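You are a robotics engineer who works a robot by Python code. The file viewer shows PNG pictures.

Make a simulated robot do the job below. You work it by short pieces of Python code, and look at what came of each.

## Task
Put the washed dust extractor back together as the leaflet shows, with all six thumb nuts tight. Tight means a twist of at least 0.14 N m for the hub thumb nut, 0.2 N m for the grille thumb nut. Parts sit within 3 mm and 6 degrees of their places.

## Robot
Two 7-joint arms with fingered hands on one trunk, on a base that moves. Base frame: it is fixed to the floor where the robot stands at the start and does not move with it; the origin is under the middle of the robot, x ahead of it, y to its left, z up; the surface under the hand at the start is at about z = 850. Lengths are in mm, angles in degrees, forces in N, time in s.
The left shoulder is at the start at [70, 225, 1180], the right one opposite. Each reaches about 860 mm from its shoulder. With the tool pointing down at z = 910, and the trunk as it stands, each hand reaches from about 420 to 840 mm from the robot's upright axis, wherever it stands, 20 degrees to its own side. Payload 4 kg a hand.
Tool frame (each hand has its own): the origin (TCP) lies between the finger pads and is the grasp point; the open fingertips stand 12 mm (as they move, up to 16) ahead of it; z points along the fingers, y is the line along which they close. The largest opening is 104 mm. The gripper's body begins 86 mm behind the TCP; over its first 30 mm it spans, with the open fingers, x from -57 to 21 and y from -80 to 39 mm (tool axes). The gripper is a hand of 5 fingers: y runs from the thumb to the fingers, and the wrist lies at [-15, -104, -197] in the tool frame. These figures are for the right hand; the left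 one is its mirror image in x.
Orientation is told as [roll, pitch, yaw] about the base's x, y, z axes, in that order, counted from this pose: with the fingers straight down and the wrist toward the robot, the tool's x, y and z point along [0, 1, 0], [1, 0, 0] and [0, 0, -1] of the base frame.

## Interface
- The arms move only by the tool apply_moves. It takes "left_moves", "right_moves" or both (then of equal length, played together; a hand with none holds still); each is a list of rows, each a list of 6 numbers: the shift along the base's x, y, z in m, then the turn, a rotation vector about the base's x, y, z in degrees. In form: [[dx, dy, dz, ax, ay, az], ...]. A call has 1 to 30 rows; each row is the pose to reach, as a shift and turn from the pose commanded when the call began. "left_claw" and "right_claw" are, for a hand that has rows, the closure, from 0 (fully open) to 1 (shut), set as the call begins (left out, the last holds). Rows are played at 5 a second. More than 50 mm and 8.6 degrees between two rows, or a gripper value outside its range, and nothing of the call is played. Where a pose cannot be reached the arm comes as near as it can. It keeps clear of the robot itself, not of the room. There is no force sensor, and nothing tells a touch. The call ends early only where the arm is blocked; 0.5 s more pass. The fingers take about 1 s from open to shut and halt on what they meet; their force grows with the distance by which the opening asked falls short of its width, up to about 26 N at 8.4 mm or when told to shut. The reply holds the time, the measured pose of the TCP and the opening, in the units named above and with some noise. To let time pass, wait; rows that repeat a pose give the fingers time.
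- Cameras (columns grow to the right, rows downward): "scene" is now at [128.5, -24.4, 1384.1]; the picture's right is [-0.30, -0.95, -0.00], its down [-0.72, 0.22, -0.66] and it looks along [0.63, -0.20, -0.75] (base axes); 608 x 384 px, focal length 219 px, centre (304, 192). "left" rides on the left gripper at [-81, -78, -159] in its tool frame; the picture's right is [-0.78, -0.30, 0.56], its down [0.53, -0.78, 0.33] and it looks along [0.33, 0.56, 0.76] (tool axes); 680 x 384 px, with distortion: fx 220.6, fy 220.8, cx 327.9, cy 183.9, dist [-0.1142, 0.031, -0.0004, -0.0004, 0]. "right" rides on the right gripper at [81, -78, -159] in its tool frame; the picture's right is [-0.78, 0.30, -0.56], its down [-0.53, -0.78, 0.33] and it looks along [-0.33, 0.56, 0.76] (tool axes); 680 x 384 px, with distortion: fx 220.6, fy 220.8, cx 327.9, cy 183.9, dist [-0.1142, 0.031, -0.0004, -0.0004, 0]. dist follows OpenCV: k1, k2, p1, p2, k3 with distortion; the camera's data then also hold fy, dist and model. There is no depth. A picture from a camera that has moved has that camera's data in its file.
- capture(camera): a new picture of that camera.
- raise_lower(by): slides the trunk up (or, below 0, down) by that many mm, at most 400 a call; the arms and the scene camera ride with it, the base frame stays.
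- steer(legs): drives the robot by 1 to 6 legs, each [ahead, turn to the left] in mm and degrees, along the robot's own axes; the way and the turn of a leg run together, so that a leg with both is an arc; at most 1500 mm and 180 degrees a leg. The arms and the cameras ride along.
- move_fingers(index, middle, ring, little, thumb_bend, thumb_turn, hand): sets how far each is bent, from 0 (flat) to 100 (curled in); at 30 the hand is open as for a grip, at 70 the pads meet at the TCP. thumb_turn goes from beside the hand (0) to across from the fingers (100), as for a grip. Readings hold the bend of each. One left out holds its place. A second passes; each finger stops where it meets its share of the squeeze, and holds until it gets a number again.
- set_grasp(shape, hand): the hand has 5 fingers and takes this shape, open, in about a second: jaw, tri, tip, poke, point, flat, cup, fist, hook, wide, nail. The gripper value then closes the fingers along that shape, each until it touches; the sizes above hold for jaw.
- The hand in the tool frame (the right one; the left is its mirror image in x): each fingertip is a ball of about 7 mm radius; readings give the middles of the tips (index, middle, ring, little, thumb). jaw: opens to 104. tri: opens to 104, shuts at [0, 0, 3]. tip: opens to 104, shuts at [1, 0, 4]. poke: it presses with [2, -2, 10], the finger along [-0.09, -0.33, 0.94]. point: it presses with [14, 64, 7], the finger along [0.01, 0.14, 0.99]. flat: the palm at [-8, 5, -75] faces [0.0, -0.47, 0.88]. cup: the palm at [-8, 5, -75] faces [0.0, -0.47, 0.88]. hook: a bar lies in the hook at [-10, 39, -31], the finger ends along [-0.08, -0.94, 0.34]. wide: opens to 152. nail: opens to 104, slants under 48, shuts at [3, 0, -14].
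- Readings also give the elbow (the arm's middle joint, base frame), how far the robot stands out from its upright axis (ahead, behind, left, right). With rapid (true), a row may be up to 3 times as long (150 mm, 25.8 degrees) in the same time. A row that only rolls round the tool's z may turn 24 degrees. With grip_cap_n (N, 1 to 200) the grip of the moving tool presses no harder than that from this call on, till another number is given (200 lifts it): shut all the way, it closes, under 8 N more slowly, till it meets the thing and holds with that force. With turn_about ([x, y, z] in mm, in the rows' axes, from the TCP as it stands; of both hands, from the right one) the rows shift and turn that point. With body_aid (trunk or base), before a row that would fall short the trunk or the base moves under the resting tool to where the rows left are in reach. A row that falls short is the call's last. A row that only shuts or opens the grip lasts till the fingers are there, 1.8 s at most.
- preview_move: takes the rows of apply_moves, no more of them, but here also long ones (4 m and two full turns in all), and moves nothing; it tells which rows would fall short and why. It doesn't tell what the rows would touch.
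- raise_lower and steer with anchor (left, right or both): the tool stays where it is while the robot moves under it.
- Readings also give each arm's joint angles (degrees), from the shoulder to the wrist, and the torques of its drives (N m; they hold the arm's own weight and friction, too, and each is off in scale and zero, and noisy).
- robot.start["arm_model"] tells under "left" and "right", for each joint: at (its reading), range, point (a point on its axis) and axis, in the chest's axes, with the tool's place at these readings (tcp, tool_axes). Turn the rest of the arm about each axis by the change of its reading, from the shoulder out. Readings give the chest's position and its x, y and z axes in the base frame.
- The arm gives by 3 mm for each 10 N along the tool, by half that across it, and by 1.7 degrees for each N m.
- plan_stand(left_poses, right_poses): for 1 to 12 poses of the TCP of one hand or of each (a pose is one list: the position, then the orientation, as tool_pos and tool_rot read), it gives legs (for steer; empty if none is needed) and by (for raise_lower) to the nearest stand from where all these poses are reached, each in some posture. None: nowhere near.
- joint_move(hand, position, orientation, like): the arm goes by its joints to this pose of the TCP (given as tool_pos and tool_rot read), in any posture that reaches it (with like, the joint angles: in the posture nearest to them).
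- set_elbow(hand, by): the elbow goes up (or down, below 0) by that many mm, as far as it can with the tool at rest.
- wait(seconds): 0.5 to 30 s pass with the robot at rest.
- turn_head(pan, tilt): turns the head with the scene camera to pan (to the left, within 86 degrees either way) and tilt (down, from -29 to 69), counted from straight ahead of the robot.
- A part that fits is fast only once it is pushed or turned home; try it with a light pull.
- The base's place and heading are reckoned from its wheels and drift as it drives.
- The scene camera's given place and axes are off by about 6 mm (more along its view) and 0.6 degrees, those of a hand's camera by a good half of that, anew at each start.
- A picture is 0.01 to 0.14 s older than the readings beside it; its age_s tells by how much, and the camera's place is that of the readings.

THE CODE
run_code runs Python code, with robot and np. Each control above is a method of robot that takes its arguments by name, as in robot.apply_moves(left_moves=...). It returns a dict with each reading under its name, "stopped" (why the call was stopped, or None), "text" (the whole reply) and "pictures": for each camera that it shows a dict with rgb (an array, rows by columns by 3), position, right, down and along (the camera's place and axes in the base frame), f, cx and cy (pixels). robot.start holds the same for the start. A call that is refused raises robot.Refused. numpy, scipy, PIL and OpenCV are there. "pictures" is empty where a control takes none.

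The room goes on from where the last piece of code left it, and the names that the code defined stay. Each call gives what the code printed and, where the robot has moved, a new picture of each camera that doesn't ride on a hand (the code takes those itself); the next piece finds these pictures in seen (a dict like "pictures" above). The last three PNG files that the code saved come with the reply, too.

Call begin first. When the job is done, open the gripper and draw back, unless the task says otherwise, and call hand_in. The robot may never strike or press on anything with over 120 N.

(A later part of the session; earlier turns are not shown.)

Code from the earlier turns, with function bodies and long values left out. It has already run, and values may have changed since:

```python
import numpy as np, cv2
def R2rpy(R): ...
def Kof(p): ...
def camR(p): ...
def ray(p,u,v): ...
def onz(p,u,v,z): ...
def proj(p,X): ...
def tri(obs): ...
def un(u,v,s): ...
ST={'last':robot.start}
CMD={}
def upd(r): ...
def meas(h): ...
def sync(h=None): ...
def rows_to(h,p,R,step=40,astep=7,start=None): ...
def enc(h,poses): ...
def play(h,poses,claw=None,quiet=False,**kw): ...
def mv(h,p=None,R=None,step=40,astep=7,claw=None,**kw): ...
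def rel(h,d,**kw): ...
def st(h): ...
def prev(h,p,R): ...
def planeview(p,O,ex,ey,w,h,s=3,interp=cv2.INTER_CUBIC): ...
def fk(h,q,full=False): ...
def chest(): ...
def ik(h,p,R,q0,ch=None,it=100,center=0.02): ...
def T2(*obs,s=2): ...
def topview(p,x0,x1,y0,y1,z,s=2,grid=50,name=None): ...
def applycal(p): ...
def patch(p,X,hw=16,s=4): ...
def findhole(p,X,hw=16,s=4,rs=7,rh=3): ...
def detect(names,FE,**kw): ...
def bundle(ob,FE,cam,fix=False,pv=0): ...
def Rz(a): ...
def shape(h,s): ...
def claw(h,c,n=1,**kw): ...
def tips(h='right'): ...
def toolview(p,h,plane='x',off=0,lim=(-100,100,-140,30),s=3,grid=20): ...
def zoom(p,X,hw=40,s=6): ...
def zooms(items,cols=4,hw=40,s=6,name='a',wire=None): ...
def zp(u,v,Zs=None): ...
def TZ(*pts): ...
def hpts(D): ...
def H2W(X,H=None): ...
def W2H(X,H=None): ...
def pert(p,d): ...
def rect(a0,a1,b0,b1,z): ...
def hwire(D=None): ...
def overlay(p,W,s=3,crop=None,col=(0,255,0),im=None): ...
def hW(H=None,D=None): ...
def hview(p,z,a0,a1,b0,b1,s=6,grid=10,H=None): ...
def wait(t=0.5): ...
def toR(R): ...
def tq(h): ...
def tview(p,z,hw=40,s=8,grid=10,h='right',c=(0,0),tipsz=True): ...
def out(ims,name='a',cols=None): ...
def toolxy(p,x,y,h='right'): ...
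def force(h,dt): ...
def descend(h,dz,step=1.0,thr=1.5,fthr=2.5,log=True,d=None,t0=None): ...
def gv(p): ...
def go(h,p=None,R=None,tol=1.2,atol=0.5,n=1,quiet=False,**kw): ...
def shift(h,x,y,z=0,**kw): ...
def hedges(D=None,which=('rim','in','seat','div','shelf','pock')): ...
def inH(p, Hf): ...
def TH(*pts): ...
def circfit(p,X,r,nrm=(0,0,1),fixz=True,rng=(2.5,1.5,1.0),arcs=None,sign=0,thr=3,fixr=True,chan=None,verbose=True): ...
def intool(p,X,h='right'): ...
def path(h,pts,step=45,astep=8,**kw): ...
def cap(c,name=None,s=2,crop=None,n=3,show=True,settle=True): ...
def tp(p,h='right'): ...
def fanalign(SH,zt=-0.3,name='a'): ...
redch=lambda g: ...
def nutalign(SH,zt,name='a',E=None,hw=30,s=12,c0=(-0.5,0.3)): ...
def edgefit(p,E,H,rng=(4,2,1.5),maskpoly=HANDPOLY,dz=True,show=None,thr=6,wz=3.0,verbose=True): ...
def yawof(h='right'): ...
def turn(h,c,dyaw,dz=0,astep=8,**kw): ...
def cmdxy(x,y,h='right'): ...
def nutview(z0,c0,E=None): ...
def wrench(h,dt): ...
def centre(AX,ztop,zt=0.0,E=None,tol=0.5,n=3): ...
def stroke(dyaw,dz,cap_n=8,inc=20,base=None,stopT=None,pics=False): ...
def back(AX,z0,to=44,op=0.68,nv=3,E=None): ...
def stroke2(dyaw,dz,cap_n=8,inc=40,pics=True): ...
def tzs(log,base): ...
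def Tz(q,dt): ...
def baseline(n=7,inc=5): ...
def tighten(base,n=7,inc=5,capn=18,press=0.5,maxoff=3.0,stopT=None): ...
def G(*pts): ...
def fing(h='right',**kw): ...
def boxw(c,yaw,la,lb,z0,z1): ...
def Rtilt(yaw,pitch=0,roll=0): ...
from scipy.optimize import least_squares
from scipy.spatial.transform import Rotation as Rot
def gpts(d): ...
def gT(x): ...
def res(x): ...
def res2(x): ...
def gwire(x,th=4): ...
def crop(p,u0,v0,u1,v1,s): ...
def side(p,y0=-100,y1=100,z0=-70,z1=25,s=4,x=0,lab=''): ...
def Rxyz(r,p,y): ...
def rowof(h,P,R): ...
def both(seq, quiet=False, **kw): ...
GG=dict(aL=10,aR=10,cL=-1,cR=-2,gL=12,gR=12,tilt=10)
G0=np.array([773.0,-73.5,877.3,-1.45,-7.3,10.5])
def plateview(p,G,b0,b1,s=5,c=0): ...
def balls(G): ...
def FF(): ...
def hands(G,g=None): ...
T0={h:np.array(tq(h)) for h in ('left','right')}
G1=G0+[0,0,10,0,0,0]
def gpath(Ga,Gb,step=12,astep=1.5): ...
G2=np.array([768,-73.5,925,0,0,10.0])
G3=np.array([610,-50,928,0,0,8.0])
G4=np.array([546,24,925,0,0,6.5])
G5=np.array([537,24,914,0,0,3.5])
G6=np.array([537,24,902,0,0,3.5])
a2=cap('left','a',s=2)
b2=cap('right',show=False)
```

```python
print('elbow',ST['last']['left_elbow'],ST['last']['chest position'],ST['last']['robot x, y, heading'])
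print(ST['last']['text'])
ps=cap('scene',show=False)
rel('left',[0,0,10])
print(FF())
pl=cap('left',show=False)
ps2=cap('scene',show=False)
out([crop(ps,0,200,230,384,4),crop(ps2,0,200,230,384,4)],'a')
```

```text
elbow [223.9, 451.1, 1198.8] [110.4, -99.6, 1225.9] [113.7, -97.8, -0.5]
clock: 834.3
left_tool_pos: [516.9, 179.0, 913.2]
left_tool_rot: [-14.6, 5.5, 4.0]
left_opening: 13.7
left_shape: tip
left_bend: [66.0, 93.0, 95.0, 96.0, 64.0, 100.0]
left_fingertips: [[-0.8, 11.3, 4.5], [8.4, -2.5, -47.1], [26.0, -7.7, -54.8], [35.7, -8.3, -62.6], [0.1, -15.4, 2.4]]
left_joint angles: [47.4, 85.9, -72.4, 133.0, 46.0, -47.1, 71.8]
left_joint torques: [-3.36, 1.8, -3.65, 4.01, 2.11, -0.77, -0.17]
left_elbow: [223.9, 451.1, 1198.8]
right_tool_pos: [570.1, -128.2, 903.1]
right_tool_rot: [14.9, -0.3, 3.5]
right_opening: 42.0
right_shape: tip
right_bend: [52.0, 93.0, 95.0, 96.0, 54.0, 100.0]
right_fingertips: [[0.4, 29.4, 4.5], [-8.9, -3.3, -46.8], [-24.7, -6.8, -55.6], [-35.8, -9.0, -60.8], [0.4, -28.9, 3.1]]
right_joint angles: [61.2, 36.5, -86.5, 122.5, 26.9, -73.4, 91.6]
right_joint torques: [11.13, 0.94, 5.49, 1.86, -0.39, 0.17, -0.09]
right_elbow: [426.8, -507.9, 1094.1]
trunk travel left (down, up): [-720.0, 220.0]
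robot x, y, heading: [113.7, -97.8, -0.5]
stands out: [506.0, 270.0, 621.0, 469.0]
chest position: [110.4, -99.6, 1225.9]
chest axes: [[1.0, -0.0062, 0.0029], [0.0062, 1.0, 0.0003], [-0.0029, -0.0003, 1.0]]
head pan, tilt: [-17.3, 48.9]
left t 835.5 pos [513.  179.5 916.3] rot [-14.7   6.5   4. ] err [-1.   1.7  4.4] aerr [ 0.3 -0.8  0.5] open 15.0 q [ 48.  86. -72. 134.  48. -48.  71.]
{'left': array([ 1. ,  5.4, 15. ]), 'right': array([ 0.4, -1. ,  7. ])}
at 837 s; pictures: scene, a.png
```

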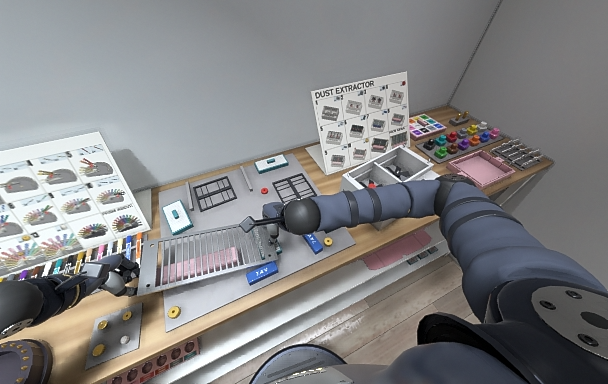

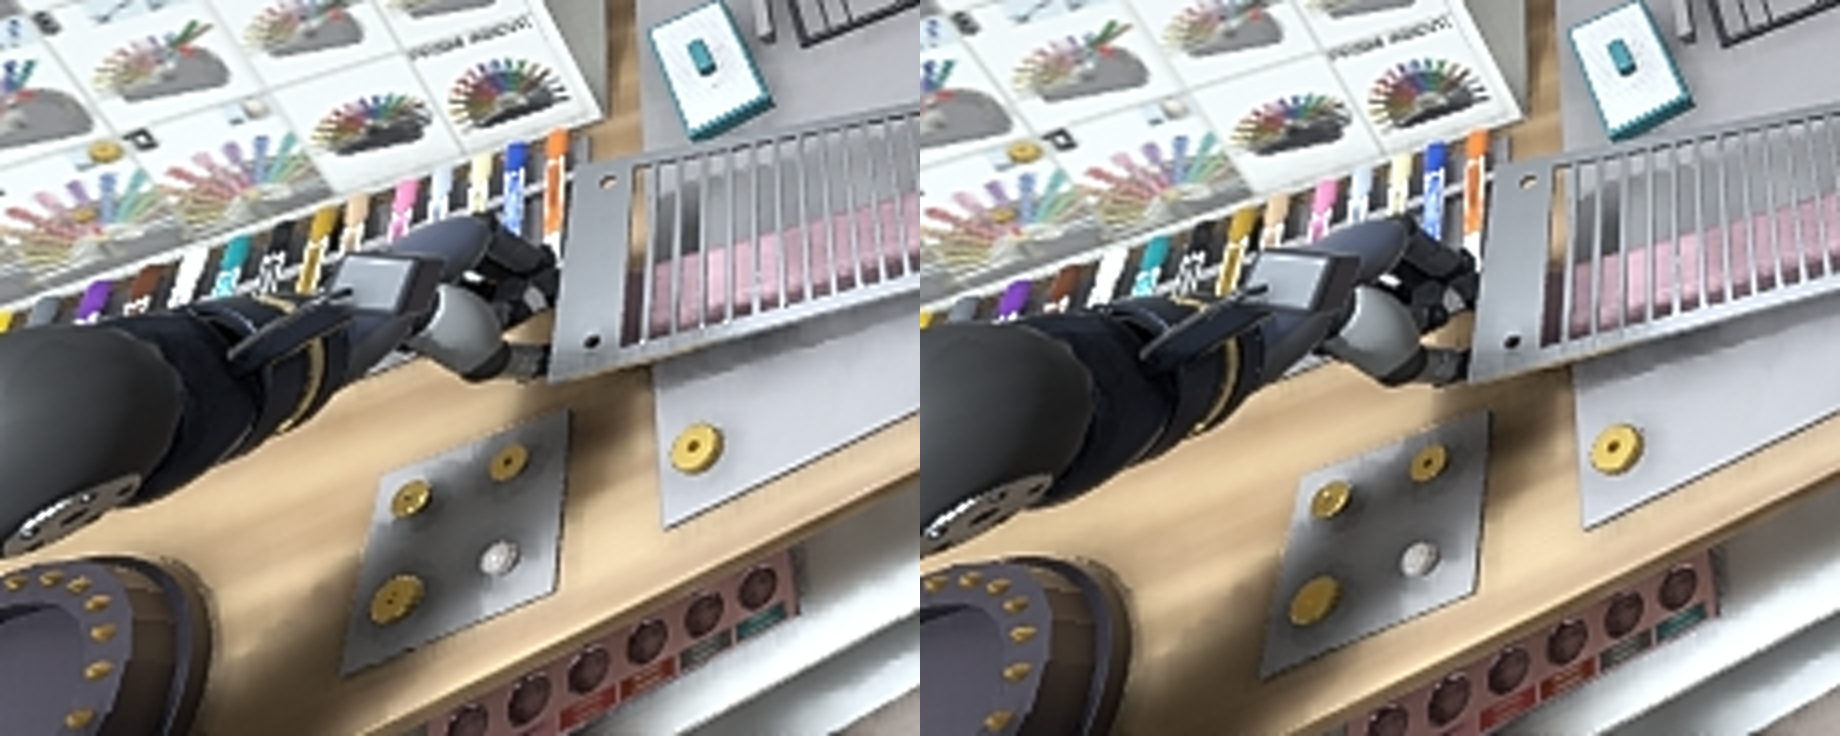

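```python
print(np.round(np.array(tq('left'))-T0['left'],2), np.round(np.array(tq('right'))-T0['right'],2))
print(np.round(tq('left'),2),np.round(T0['left'],2))
print([ (j['range']) for j in robot.start['arm_model']['left']['joints']] if 'joints' in robot.start['arm_model']['left'] else robot.start['arm_model']['left'])
a2=cap('left','a',s=2); b2=cap('right','b',s=2)
```

```text
[-11.8  -0.9  -4.6   0.2   1.    0.4   0.1] [-6.8 -1.1 -1.9  0.1 -0.  -0.8 -0.2]
[ 2.8  3.   2.9  3.6  0.7  0.5 -0. ] [14.6  3.9  7.5  3.4 -0.3  0.1 -0.1]
{'at': [90.75, 28.62, -67.28, 114.1, 62.07, -104.95, 75.38], 'range': [[-66.0, 170.0], [-23.0, 147.0], [-147.0, 147.0], [2.0, 144.0], [-164.0, 164.0], [-115.0, 115.0], [-172.0, 172.0]], 'point': [[69.8, 155.1, 0.1], [69.8, 225.1, 0.1], [156.7, 272.6, 1.2], [368.2, 367.0, 11.7], [391.7, 276.5, 50.2], [400.2, 79.4, 124.7], [433.3, 79.4, 80.7]], 'axis': [[0.0, -1.0, 0.0001], [-0.0133, 0.0001, 0.9999], [-0.8777, -0.4791, -0.0117], [0.1973, -0.3392, -0.9198], [-0.0402, 0.9347, -0.3533], [-0.773, -0.2531, -0.5818], [-0.6014, 0.0001, 0.799]], 'slides': [False, False, False, False, False, False, False], 'tcp': [504.6, 64.4, -72.6], 'tool_axes': [[-0.0005, 1.0, -0.0005], [1.0, 0.0005, -0.0006], [-0.0006, -0.0005, -1.0]]}
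at 838 s; pictures: scene, a.png, b.png
```

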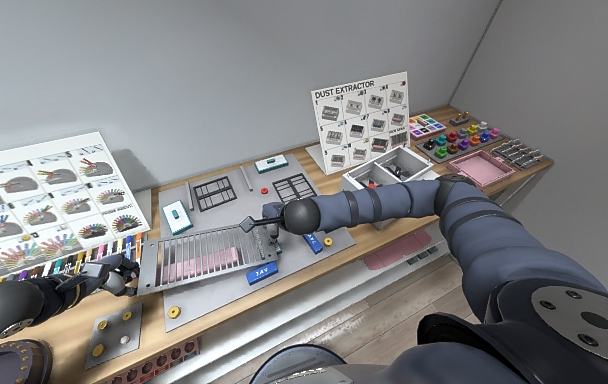

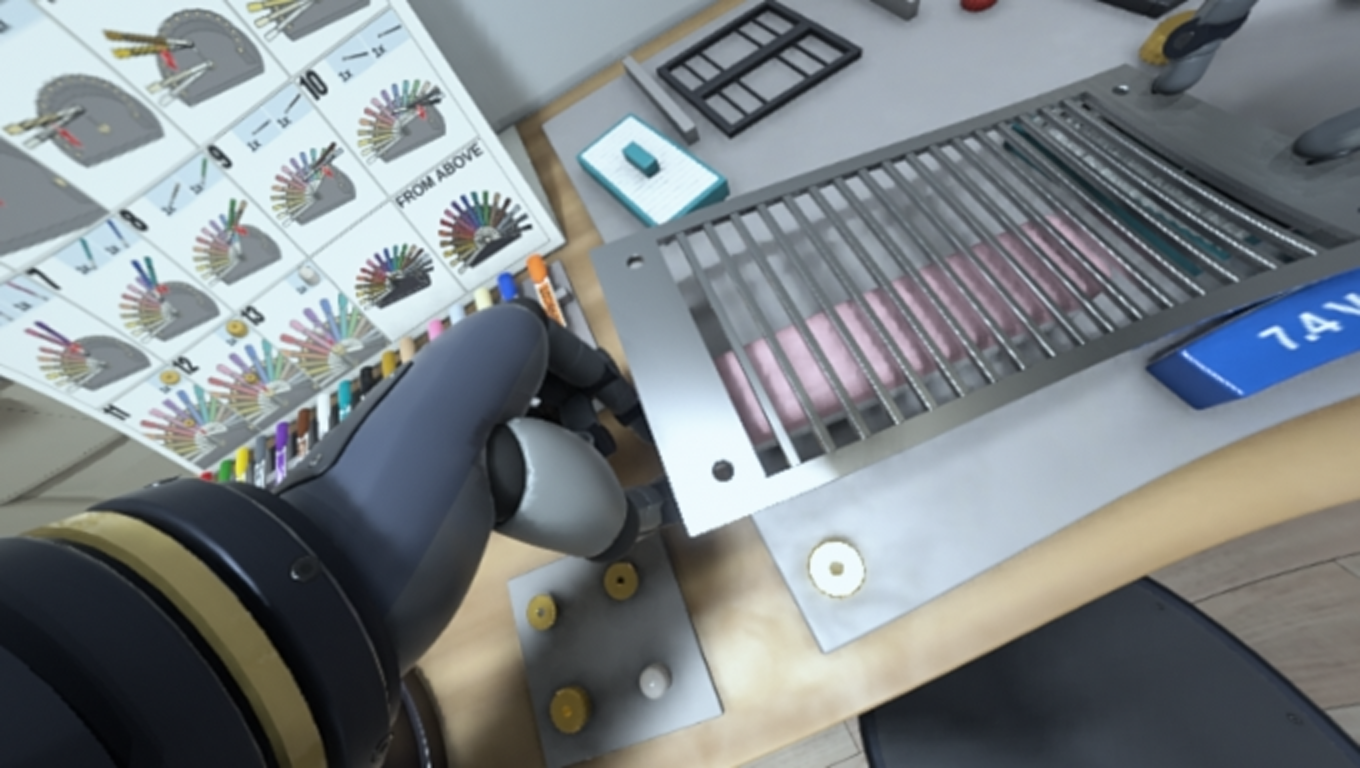

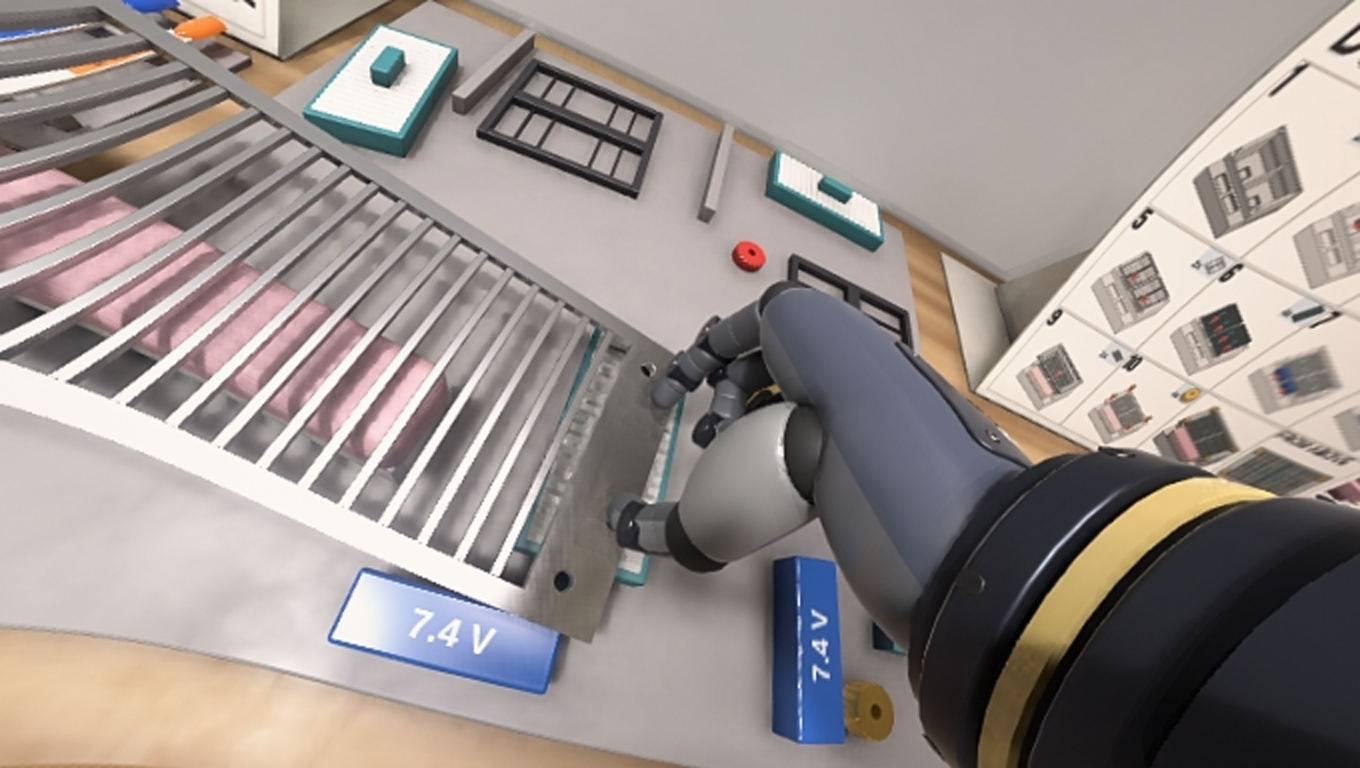

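```python
def chain(h,q=None):
    m=robot.start['arm_model'][h]; L=ST['last']
    q=np.array(L[h+'_joint angles'] if q is None else q); dq=q-np.array(m['at'])
    P=np.array(m['point'],float); A=np.array(m['axis'],float); tcp=np.array(m['tcp'],float)
    for i in range(7):
        Rr=Rot.from_rotvec(np.radians(dq[i])*A[i]).as_matrix()
        for j in range(i+1,7):
            P[j]=P[i]+Rr@(P[j]-P[i]); A[j]=Rr@A[j]
        tcp=P[i]+Rr@(tcp-P[i])
    C=np.array(L['chest axes']).T; c=np.array(L['chest position'])
    return P@C.T+c, A@C.T, C@tcp+c
P,A,tcp=chain('left'); print(np.round(P),np.round(tcp))
dt=np.array([-3.36,1.8,-3.65,4.01,2.11,-0.77,-0.17])-np.array(tq('left'))
J=np.array([np.r_[np.cross(A[i],(tcp-P[i])/1000),A[i]] for i in range(7)])
W,res_,_,_=np.linalg.lstsq(J,-dt,rcond=None)
print('wrench at tcp',np.round(W,2),'res',np.round(J@W+dt,2))
F=W[:3];M=W[3:]; r=np.cross(F,M)/(F@F)*1000; print('line point rel tcp',np.round(r),'dir',np.round(F/np.linalg.norm(F),2))
obs=[(a2,dict(cBL=(591,251),cFL=(692,536),hBL=(635,262),hFL=(723,470),iBL=(656,238),iFL=(767,477),hBR=(1121,90),cBR=(1128,64))),
     (b2,dict(hBR=(648,370),hFR=(563,581),cFR=(591,643),iFR=(523,589),iBR=(616,331)))]
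def res3(x): return res(np.r_[x,69,156,52.4,138.2,59.7,123.7])[:-2]
s=least_squares(res3,[545,24,910,5,0,4]); print(np.round(s.x,1),np.round(s.fun,1))
R,t=gT(s.x)
for k,v in gpts([69,156,52.4,138.2,59.7,123.7]).items():
    if k[0]=='c': print(k,np.round(R@np.array([v[0],v[1],0])+t,1))
```

```text
[[ 186.   56. 1226.]
 [ 186.  126. 1226.]
 [ 192.  224. 1221.]
 [ 223.  453. 1202.]
 [ 298.  393. 1169.]
 [ 429.  238. 1113.]
 [ 458.  229. 1067.]] [516. 179. 916.]
wrench at tcp [ 4.8  2.8 15.6 -0.1  0.2 -0.3] res [ 0.2  0.  -0.2  0.  -0.   0.   0. ]
line point rel tcp [-15.  -1.   5.] dir [0.3 0.2 0.9]
[551.8  20.2 918.2   9.9   2.2   4.4] [-1.7  0.6  0.2 -0.2 -1.4  0.1 -0.1  0.1  0.   1.4  1.7 -1.7 -0.3 -2.7 -2.6 -2.3 -2.4 -0.7  0.1  0.6 -0.8  0.6 -1.5 -0.8  3.7  6.1]
cBL [609.9 178.8 942.4]
cFL [472.4 168.2 947.7]
cBR [ 631.3 -127.8  888.8]
cFR [ 493.8 -138.4  894. ]
at 838 s; pictures: none, as the robot has not moved
```

```python
rel('left',[0,4,8])
rel('left',[0,25,0])
claw('left',0.18,2)
GG.update(aL=-5,cL=-13,gL=12,pL=0,tilt=35)
Gt=np.array([552,20,913,1.0,0,4.4])
print(prev('left',*hands(Gt)[0])['text'])
P,R=hands(Gt)[0]
mv('left',P+[0,0,14],R,step=10,astep=5)
a2=cap('left','a',s=2)
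balls(Gt)
```

```text
left t 838.2 pos [514.6 179.2 917.5] rot [-14.8   7.3   3.7] err [ 0.6 -2.6 -2.4] aerr [0.2 0.  0.2] open 16.6 q [ 48.  86. -72. 133.  50. -48.  70.]
left t 839.1 pos [513.5 205.8 920.2] rot [-14.8   7.2   3.7] err [-0.5 -1.   0.3] aerr [ 0.2 -0.1  0.2] open 16.3 q [ 48.  91. -72. 131.  54. -44.  64.]
every row is in reach
left fingertips at the last pose, as now bent (base frame): [[582.0, 196.0, 901.0], [528.0, 228.0, 939.0], [522.0, 246.0, 936.0], [520.0, 259.0, 936.0], [484.0, 189.0, 902.0]]
every row is in reach
left fingertips at the last pose, as now bent (base frame): [[582.0, 196.0, 901.0], [528.0, 228.0, 939.0], [522.0, 246.0, 936.0], [520.0, 259.0, 936.0], [484.0, 189.0, 902.0]]
left t 842.0 pos [532.4 194.  918.1] rot [-33.8   0.    4.6] err [-1.  -2.3 -1.9] aerr [0.2 0.  0.2] open 85.4 q [ 43.  93. -77. 125.  54. -14.  68.]
left [[42.6, 172.5, -1.1], [-55.5, 173.2, -0.9]] tool x [-0.1, 0.6]
right [[37.3, -148.5, -12.7], [-20.8, -148.0, -10.9]] tool x [-0.1, 0.1]
at 842 s; pictures: scene, a.png
```

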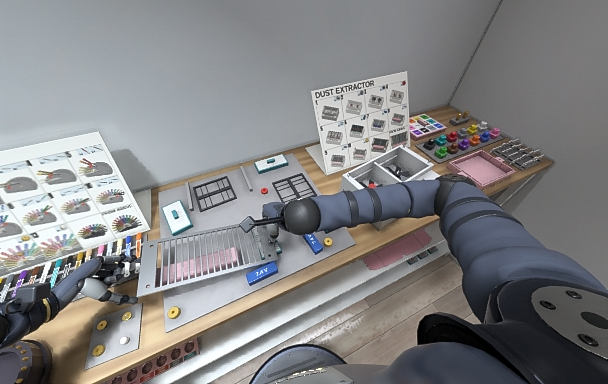

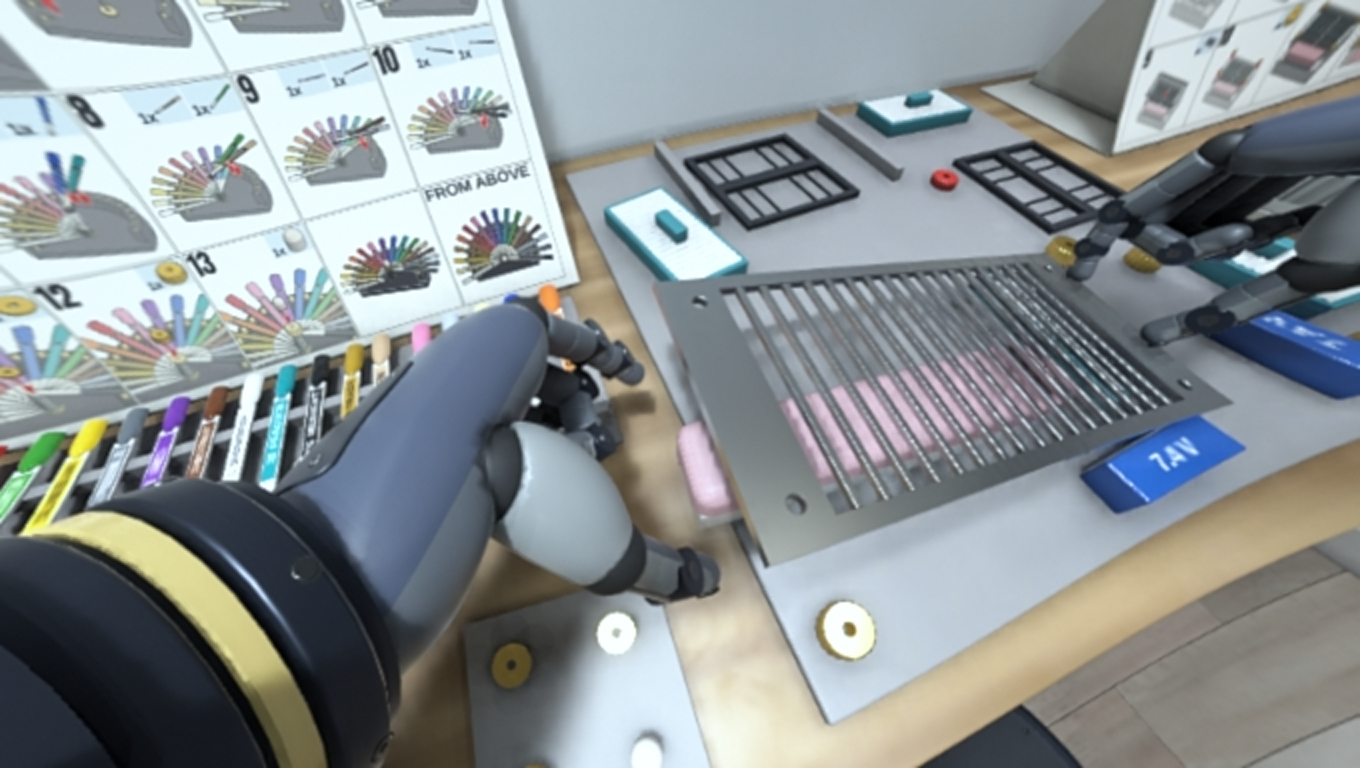

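```python
b2=cap('right',show=False)
out([topview(a2,450,640,-160,240,905,s=3,grid=20),topview(b2,450,640,-160,240,905,s=3,grid=20)],'a',cols=1)
```

```text
at 843 s; pictures: scene, a.png
```

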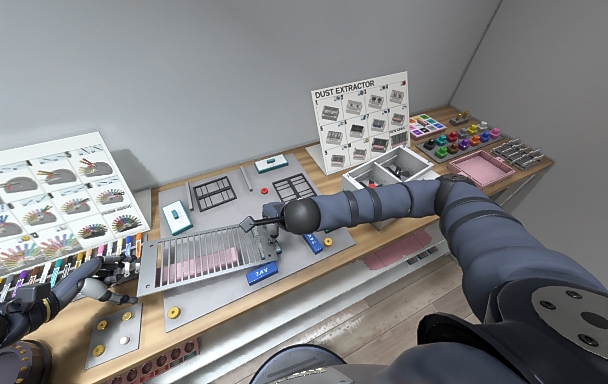

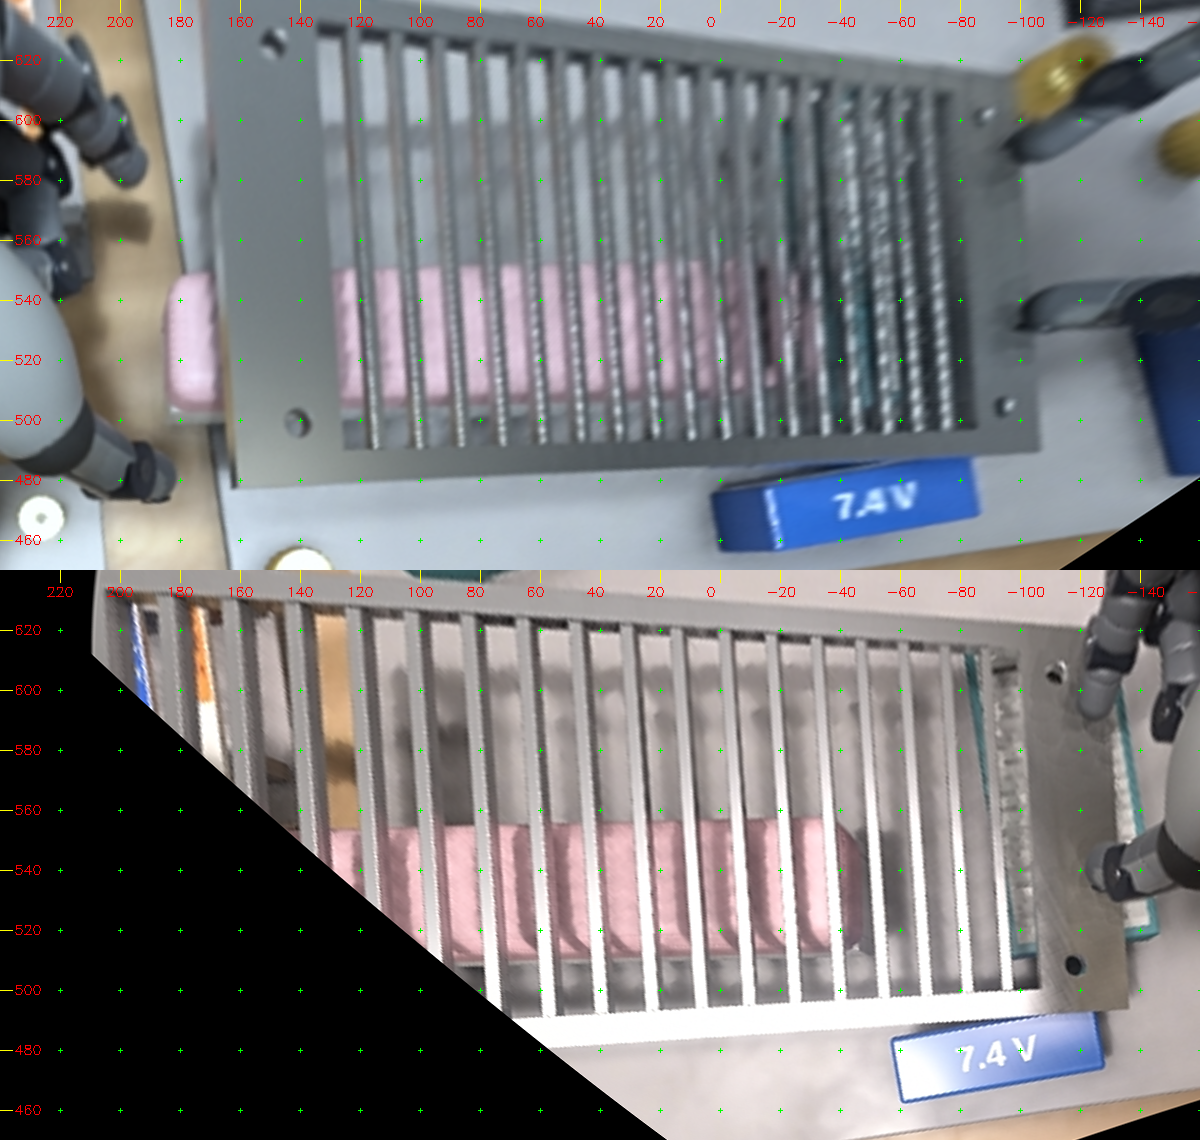

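```python
Gt=np.array([552,20,914,1.0,0,4.4])
GG.update(gL=-7)
P,R=hands(Gt)[0]
mv('left',P+[0,0,8],R,step=8)
mv('left',P,R,step=4)
TL=np.array(tq('left')); TR=np.array(tq('right'))
for k in range(7):
    rel('right',[0,0,3],quiet=True)
    print(k,np.round(CMD['right'][0][2],1),np.round(meas('right')[0],1),'FR',np.round(force('right',np.array(tq('right'))-TR),1),'FL',np.round(force('left',np.array(tq('left'))-TL),1))
a2=cap('left','a',s=2); b2=cap('right',show=False)
out([plateview(a2,Gt,0,200,s=4),plateview(b2,Gt,-200,0,s=4)],'b')
balls(Gt)
```

```text
left t 843.9 pos [533.8 175.8 913.9] rot [-33.7   0.1   4.7] err [-1.1 -1.5 -0.7] aerr [0.3 0.1 0.3] open 85.4 q [ 44.  91. -78. 126.  43. -16.  79.]
left t 844.5 pos [533.8 175.4 907. ] rot [-33.9   0.    4.6] err [-1.1 -1.9  0.4] aerr [0.1 0.  0.2] open 85.4 q [ 43.  90. -78. 126.  40. -16.  81.]
0 901.9 [ 573.1 -127.3  904. ] FR [ 1.1  0.7 -4.1] FL [ 1.6 -1.3 -2. ]
1 904.9 [ 572.6 -128.1  905.6] FR [ 0.4  0.4 -5.1] FL [-0.7  0.3  0.5]
2 907.9 [ 572.2 -129.1  907.4] FR [ 1.1  1.1 -5.8] FL [-0.  -0.2 -0.2]
3 910.9 [ 571.3 -128.2  911.6] FR [ 0.2  0.2 -5.3] FL [ 0.2 -0.2 -0.9]
4 913.9 [ 572.1 -127.7  912.6] FR [ 1.   0.6 -6.6] FL [ 1.  -0.5 -1.7]
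5 916.9 [ 573.3 -127.6  916.9] FR [ 0.9  1.2 -6.8] FL [ 1.1 -0.3 -1.7]
6 919.9 [ 571.3 -127.2  919.1] FR [ 0.1  0.1 -6.1] FL [ 0.   0.3 -0.7]
left [[44.3, 154.5, -14.6], [-56.2, 155.0, -16.3]] tool x [-0.7, 0.7]
right [[37.2, -148.6, 4.3], [-21.7, -147.3, 4.7]] tool x [-0.9, -0.5]
at 850 s; pictures: scene, a.png, b.png
```

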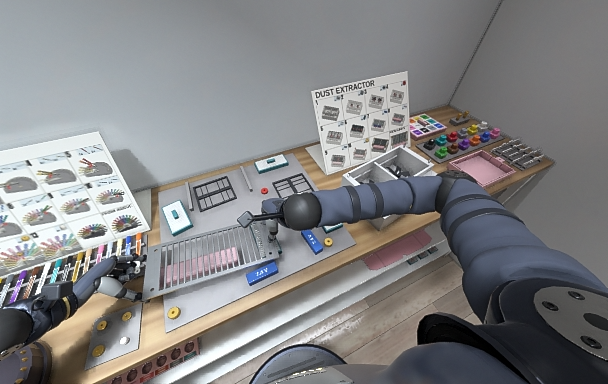

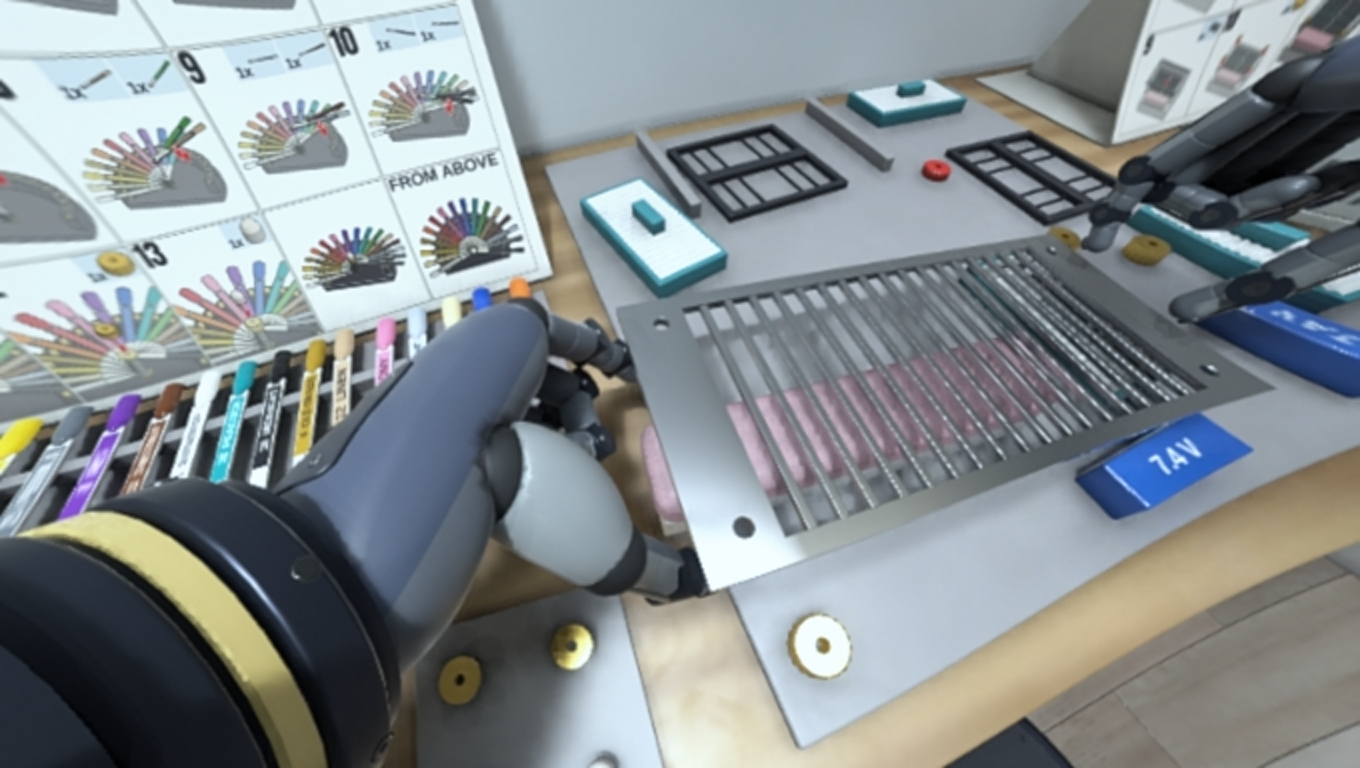

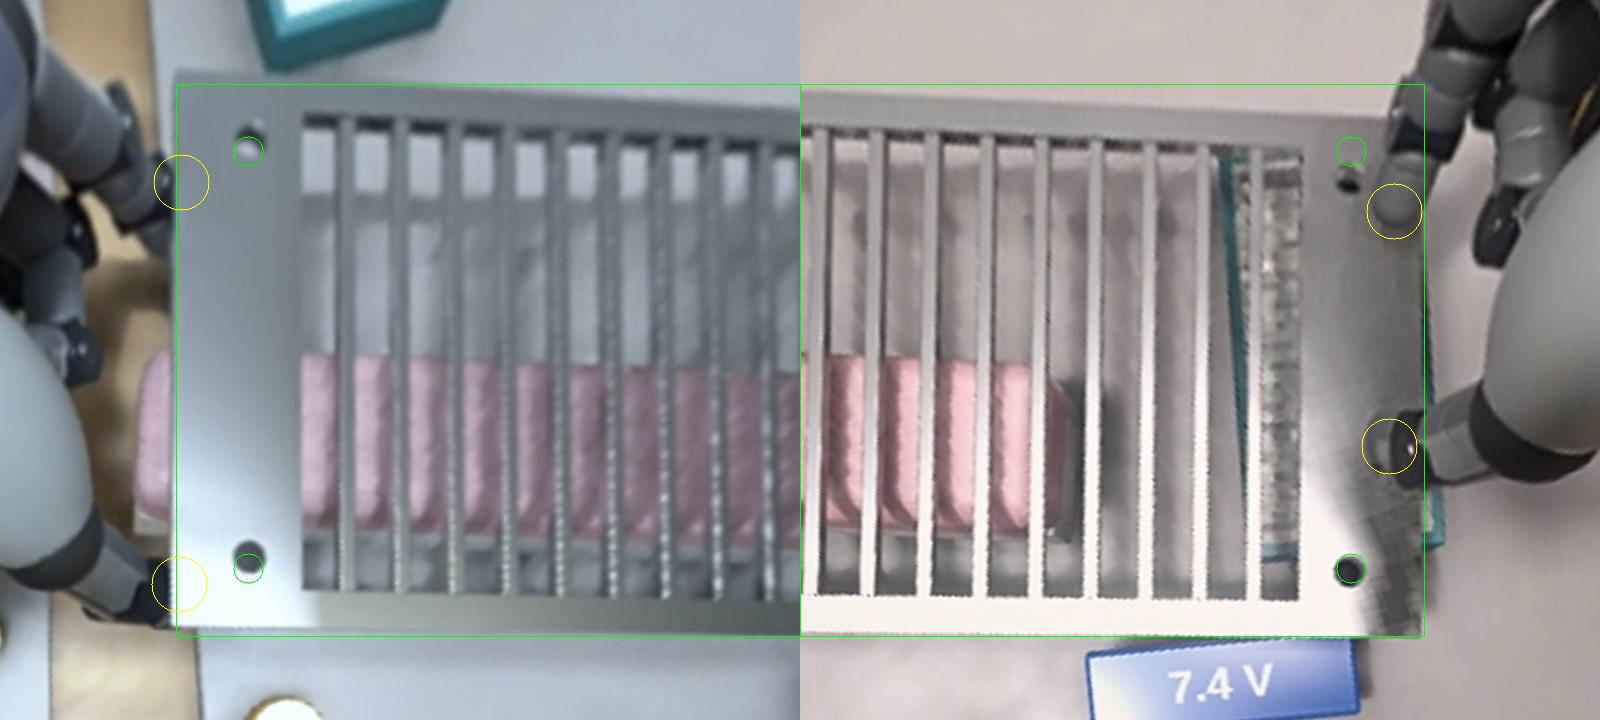

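```python
rel('right',[0,-8,10])
claw('right',0.18,2)
Gt=np.array([552,20,909.5,3.1,0,4.4])
GG.update(aR=0,cR=-12,gR=10,pR=0,tilt=35)
print(hands(Gt)[0][0],CMD['left'][0])
print(prev('right',*hands(Gt)[1])['text'])
P,R=hands(Gt)[1]
mv('right',P+[0,0,35],R,step=12,astep=5)
mv('right',P,R,step=10)
b2=cap('right','a',s=2)
out([plateview(b2,Gt,-200,0,s=4)],'b')
balls(Gt)
```

```text
right t 850.3 pos [ 572.7 -135.3  929.6] rot [14.9  0.   3.4] err [ 0.3  1.7 -0.3] aerr [-0.1 -0.  -0.1] open 44.5 q [ 64.  38. -84. 126.  31. -76.  90.]
[534.9 177.5 907.9] [534.9 177.3 906.6]
every row is in reach
right fingertips at the last pose, as now bent (base frame): [[615.0, -147.0, 888.0], [564.0, -189.0, 923.0], [562.0, -206.0, 920.0], [561.0, -220.0, 917.0], [515.0, -155.0, 889.0]]
every row is in reach
right fingertips at the last pose, as now bent (base frame): [[615.0, -147.0, 888.0], [564.0, -189.0, 923.0], [562.0, -206.0, 920.0], [561.0, -220.0, 917.0], [515.0, -155.0, 889.0]]
right t 852.7 pos [ 565.9 -153.2  925. ] rot [38.1  0.1  4.4] err [ 0.5  0.5 -0.9] aerr [-0.   0.1  0. ] open 88.3 q [ 53.  54. -80. 126.  30. -43.  94.]
right t 853.9 pos [ 565.  -153.2  888.5] rot [38.1  0.2  4.4] err [-0.4  0.5 -2.4] aerr [-0.   0.2  0. ] open 81.0 q [ 48.  52. -80. 122.  25. -40.  94.]
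left [[44.7, 154.7, -14.2], [-54.8, 154.8, -13.5]] tool x [-0.1, -0.4]
right [[48.5, -171.7, -14.6], [-50.6, -172.6, -13.7]] tool x [0.5, 0.1]
at 854 s; pictures: scene, a.png, b.png
```

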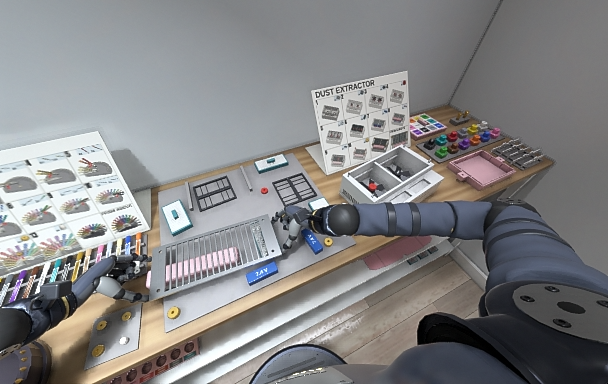

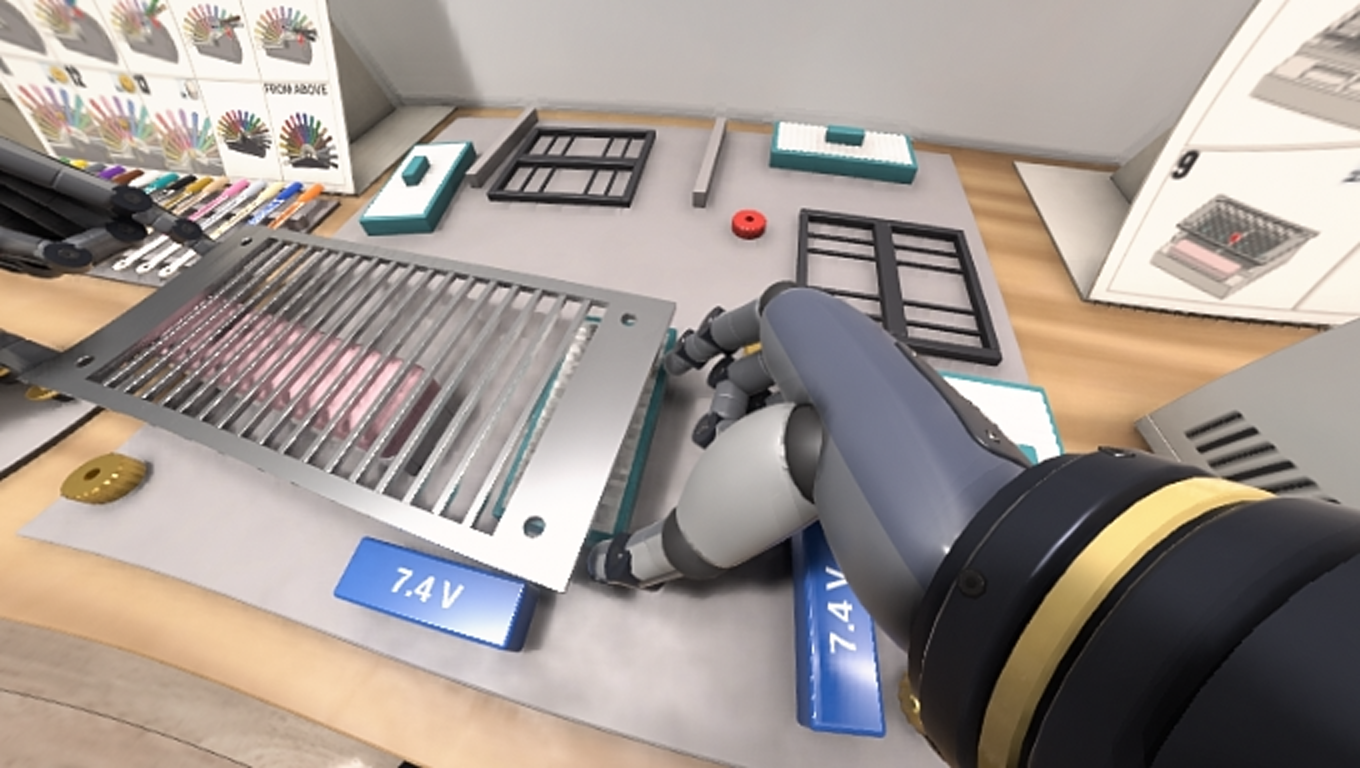

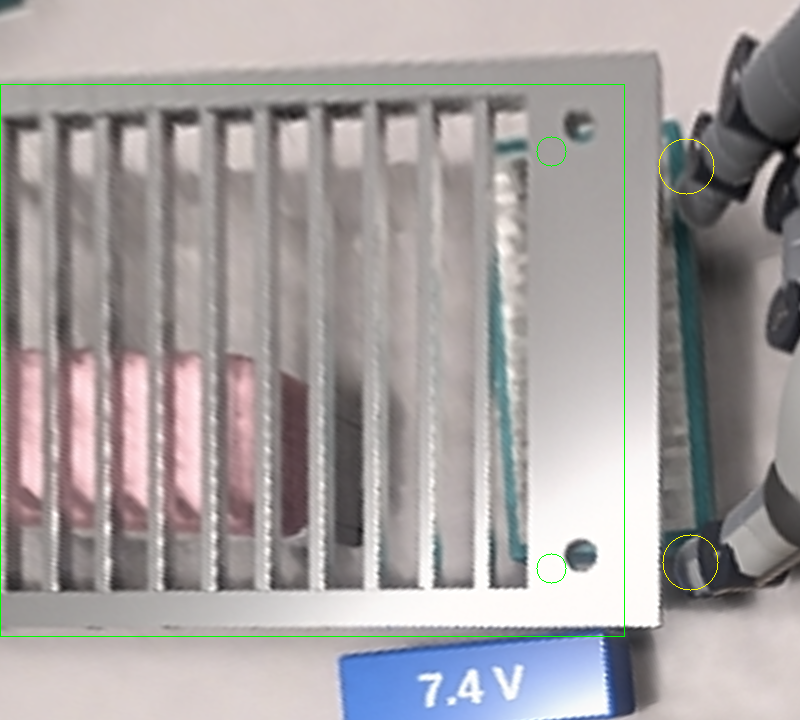

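```python
GD=[69,156,52.4,138.2,59.7,123.7]
def gfit(o,x0):
    global obs
    obs=o
    s=least_squares(lambda x:res(np.r_[x,GD])[:-2],x0)
    print(np.round(s.x,1),'rms',np.round(np.sqrt(np.mean(s.fun**2)),2),np.round(s.fun,1))
    return s.x
x=gfit([(b2,dict(hBR=(628,319),hFR=(534,526),cBR=(675,302),cFR=(563,591),hBL=(247,241),hFL=(85,360),cBL=(243,225),iFR=(490,533),iBR=(590,301),iFL=(86,381)))],Gt)
a2=cap('left','a',s=2)
out([plateview(a2,x,0,200,s=4),plateview(b2,x,-200,0,s=4)],'b')
balls(x)
```

```text
[555.1  13.1 905.7   0.5  -1.1   4.6] rms 1.91 [-0.7 -0.2 -0.5  0.4 -2.1 -0.3 -1.9 -1.4 -2.1  0.3 -0.6  1.8  0.7 -0.9 -0.   0.2  7.2  0.7  0.8 -0.3]
left [[42.7, 162.2, -4.3], [-56.8, 162.6, -1.8]] tool x [-0.1, -0.4]
right [[44.9, -163.8, -19.2], [-55.2, -164.7, -16.9]] tool x [0.5, -0.3]
at 855 s; pictures: scene, a.png, b.png
```

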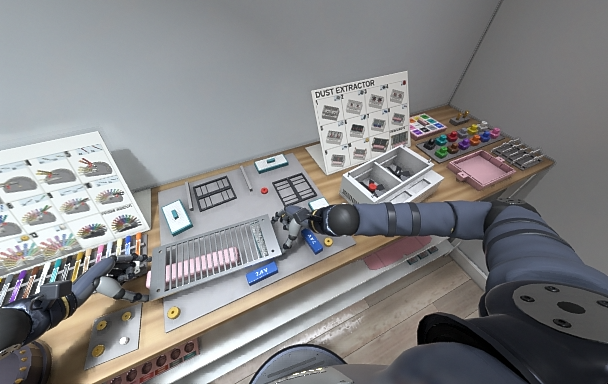

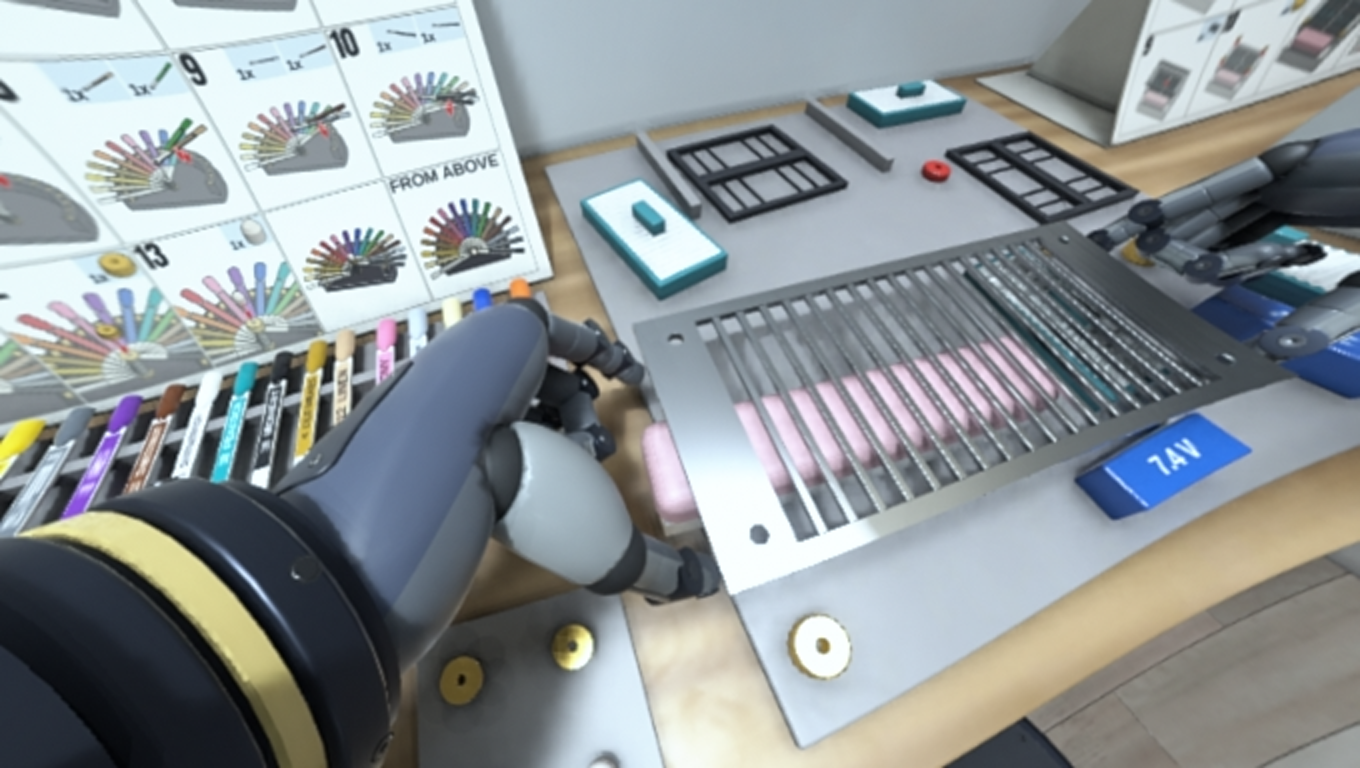

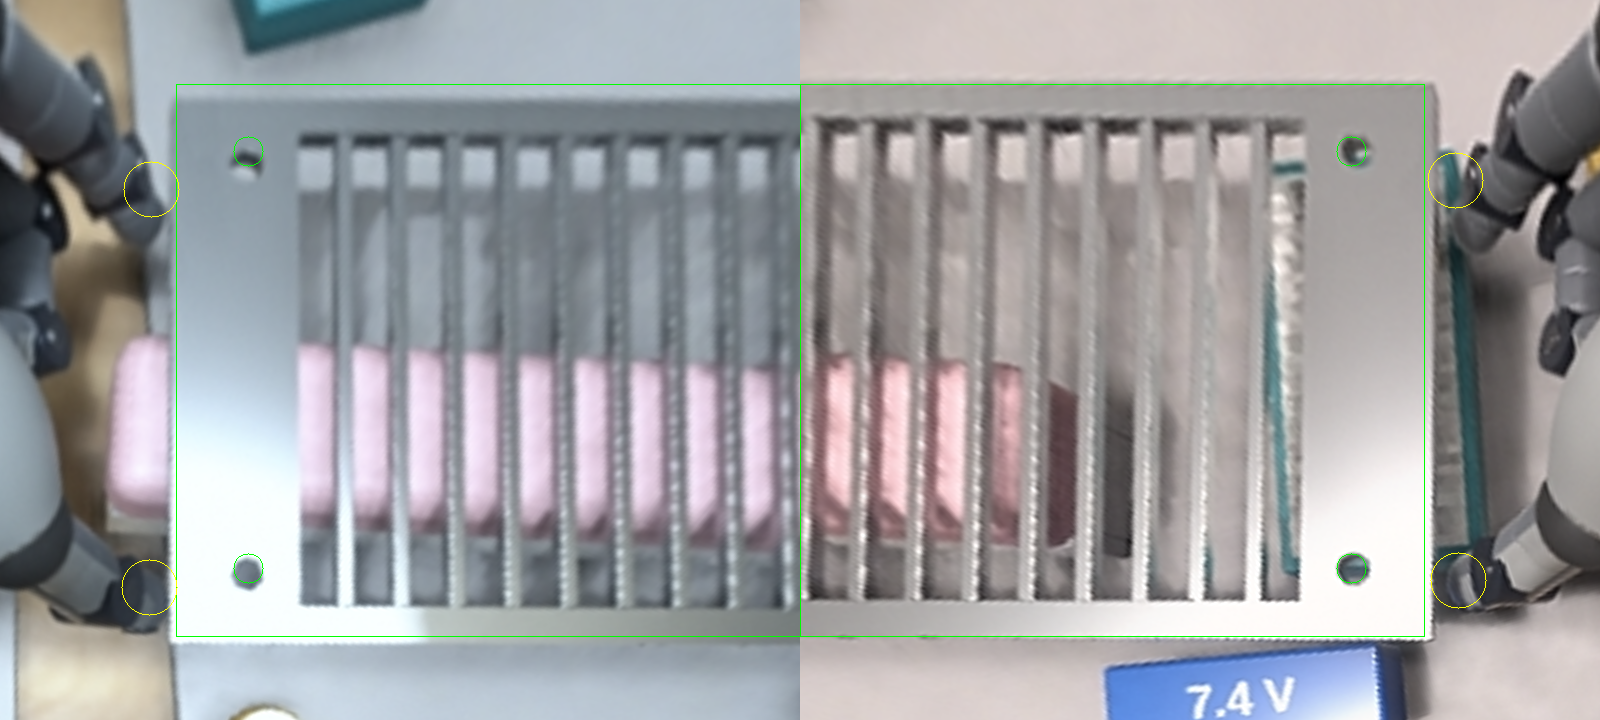

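```python
Gt=np.array([555,13,905.7,0,0,4.6])
GG.update(aL=-5,aR=-3,cL=-4,cR=-15,gL=0,gR=1)
seq=[]
for c in (-7,-11,-15): GG.update(cL=c); seq.append(hands(Gt))
for g in (-3,-6,-8.5,-8.5): GG.update(gL=g,gR=g); seq.append(hands(Gt))
both(seq)
balls(Gt)
G1=Gt+[0,0,12,0,0,0]
both(gpath(Gt,G1,step=4)); balls(G1)
a2=cap('left',show=False); b2=cap('right',show=False)
v=[plateview(a2,G1,90,200,s=4),plateview(b2,G1,-200,-90,s=4)]
wait(4); balls(G1)
a2=cap('left',show=False); b2=cap('right',show=False)
out(v+[plateview(a2,G1,90,200,s=4),plateview(b2,G1,-200,-90,s=4)],'b')
```

```text
left t 856.7 pos [537.5 168.5 892. ] rot [-34.8   0.    4.8] err [ 0.  -0.1 -1.6] aerr [0.2 0.  0.2] open 85.0 q [ 41.  87. -78. 124.  32. -15.  88.]
right t 856.7 pos [ 565.3 -143.7  893. ] rot [34.7  0.   4.2] err [ 0.7 -0.5 -0.6] aerr [-0.3 -0.  -0.4] open 86.9 q [ 50.  50. -81. 123.  24. -46.  95.]
left [[43.9, 155.4, -17.4], [-55.1, 156.0, -16.8]] tool x [1.2, 1.6]
right [[48.0, -156.0, -16.0], [-53.0, -155.3, -15.4]] tool x [-0.8, -0.4]
left t 858.2 pos [538.8 169.  903.5] rot [-34.8   0.    4.8] err [ 1.3  0.4 -2.1] aerr [0.2 0.  0.2] open 81.8 q [ 42.  88. -78. 125.  37. -16.  85.]
right t 858.2 pos [ 565.2 -144.3  904.1] rot [34.8  0.1  4.1] err [ 0.6 -1.1 -1.5] aerr [-0.2  0.1 -0.5] open 84.4 q [ 51.  50. -81. 124.  26. -47.  95.]
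left [[45.1, 155.2, -17.6], [-53.6, 153.8, -16.0]] tool x [0.5, -1.3]
right [[46.4, -156.3, -17.0], [-52.9, -155.2, -15.6]] tool x [-0.5, 0.4]
left [[45.2, 154.7, -17.5], [-54.0, 154.3, -15.0]] tool x [0.5, -0.9]
right [[46.0, -155.9, -17.6], [-53.5, -155.8, -16.5]] tool x [-0.4, -0.4]
at 864 s; pictures: scene, b.png
```

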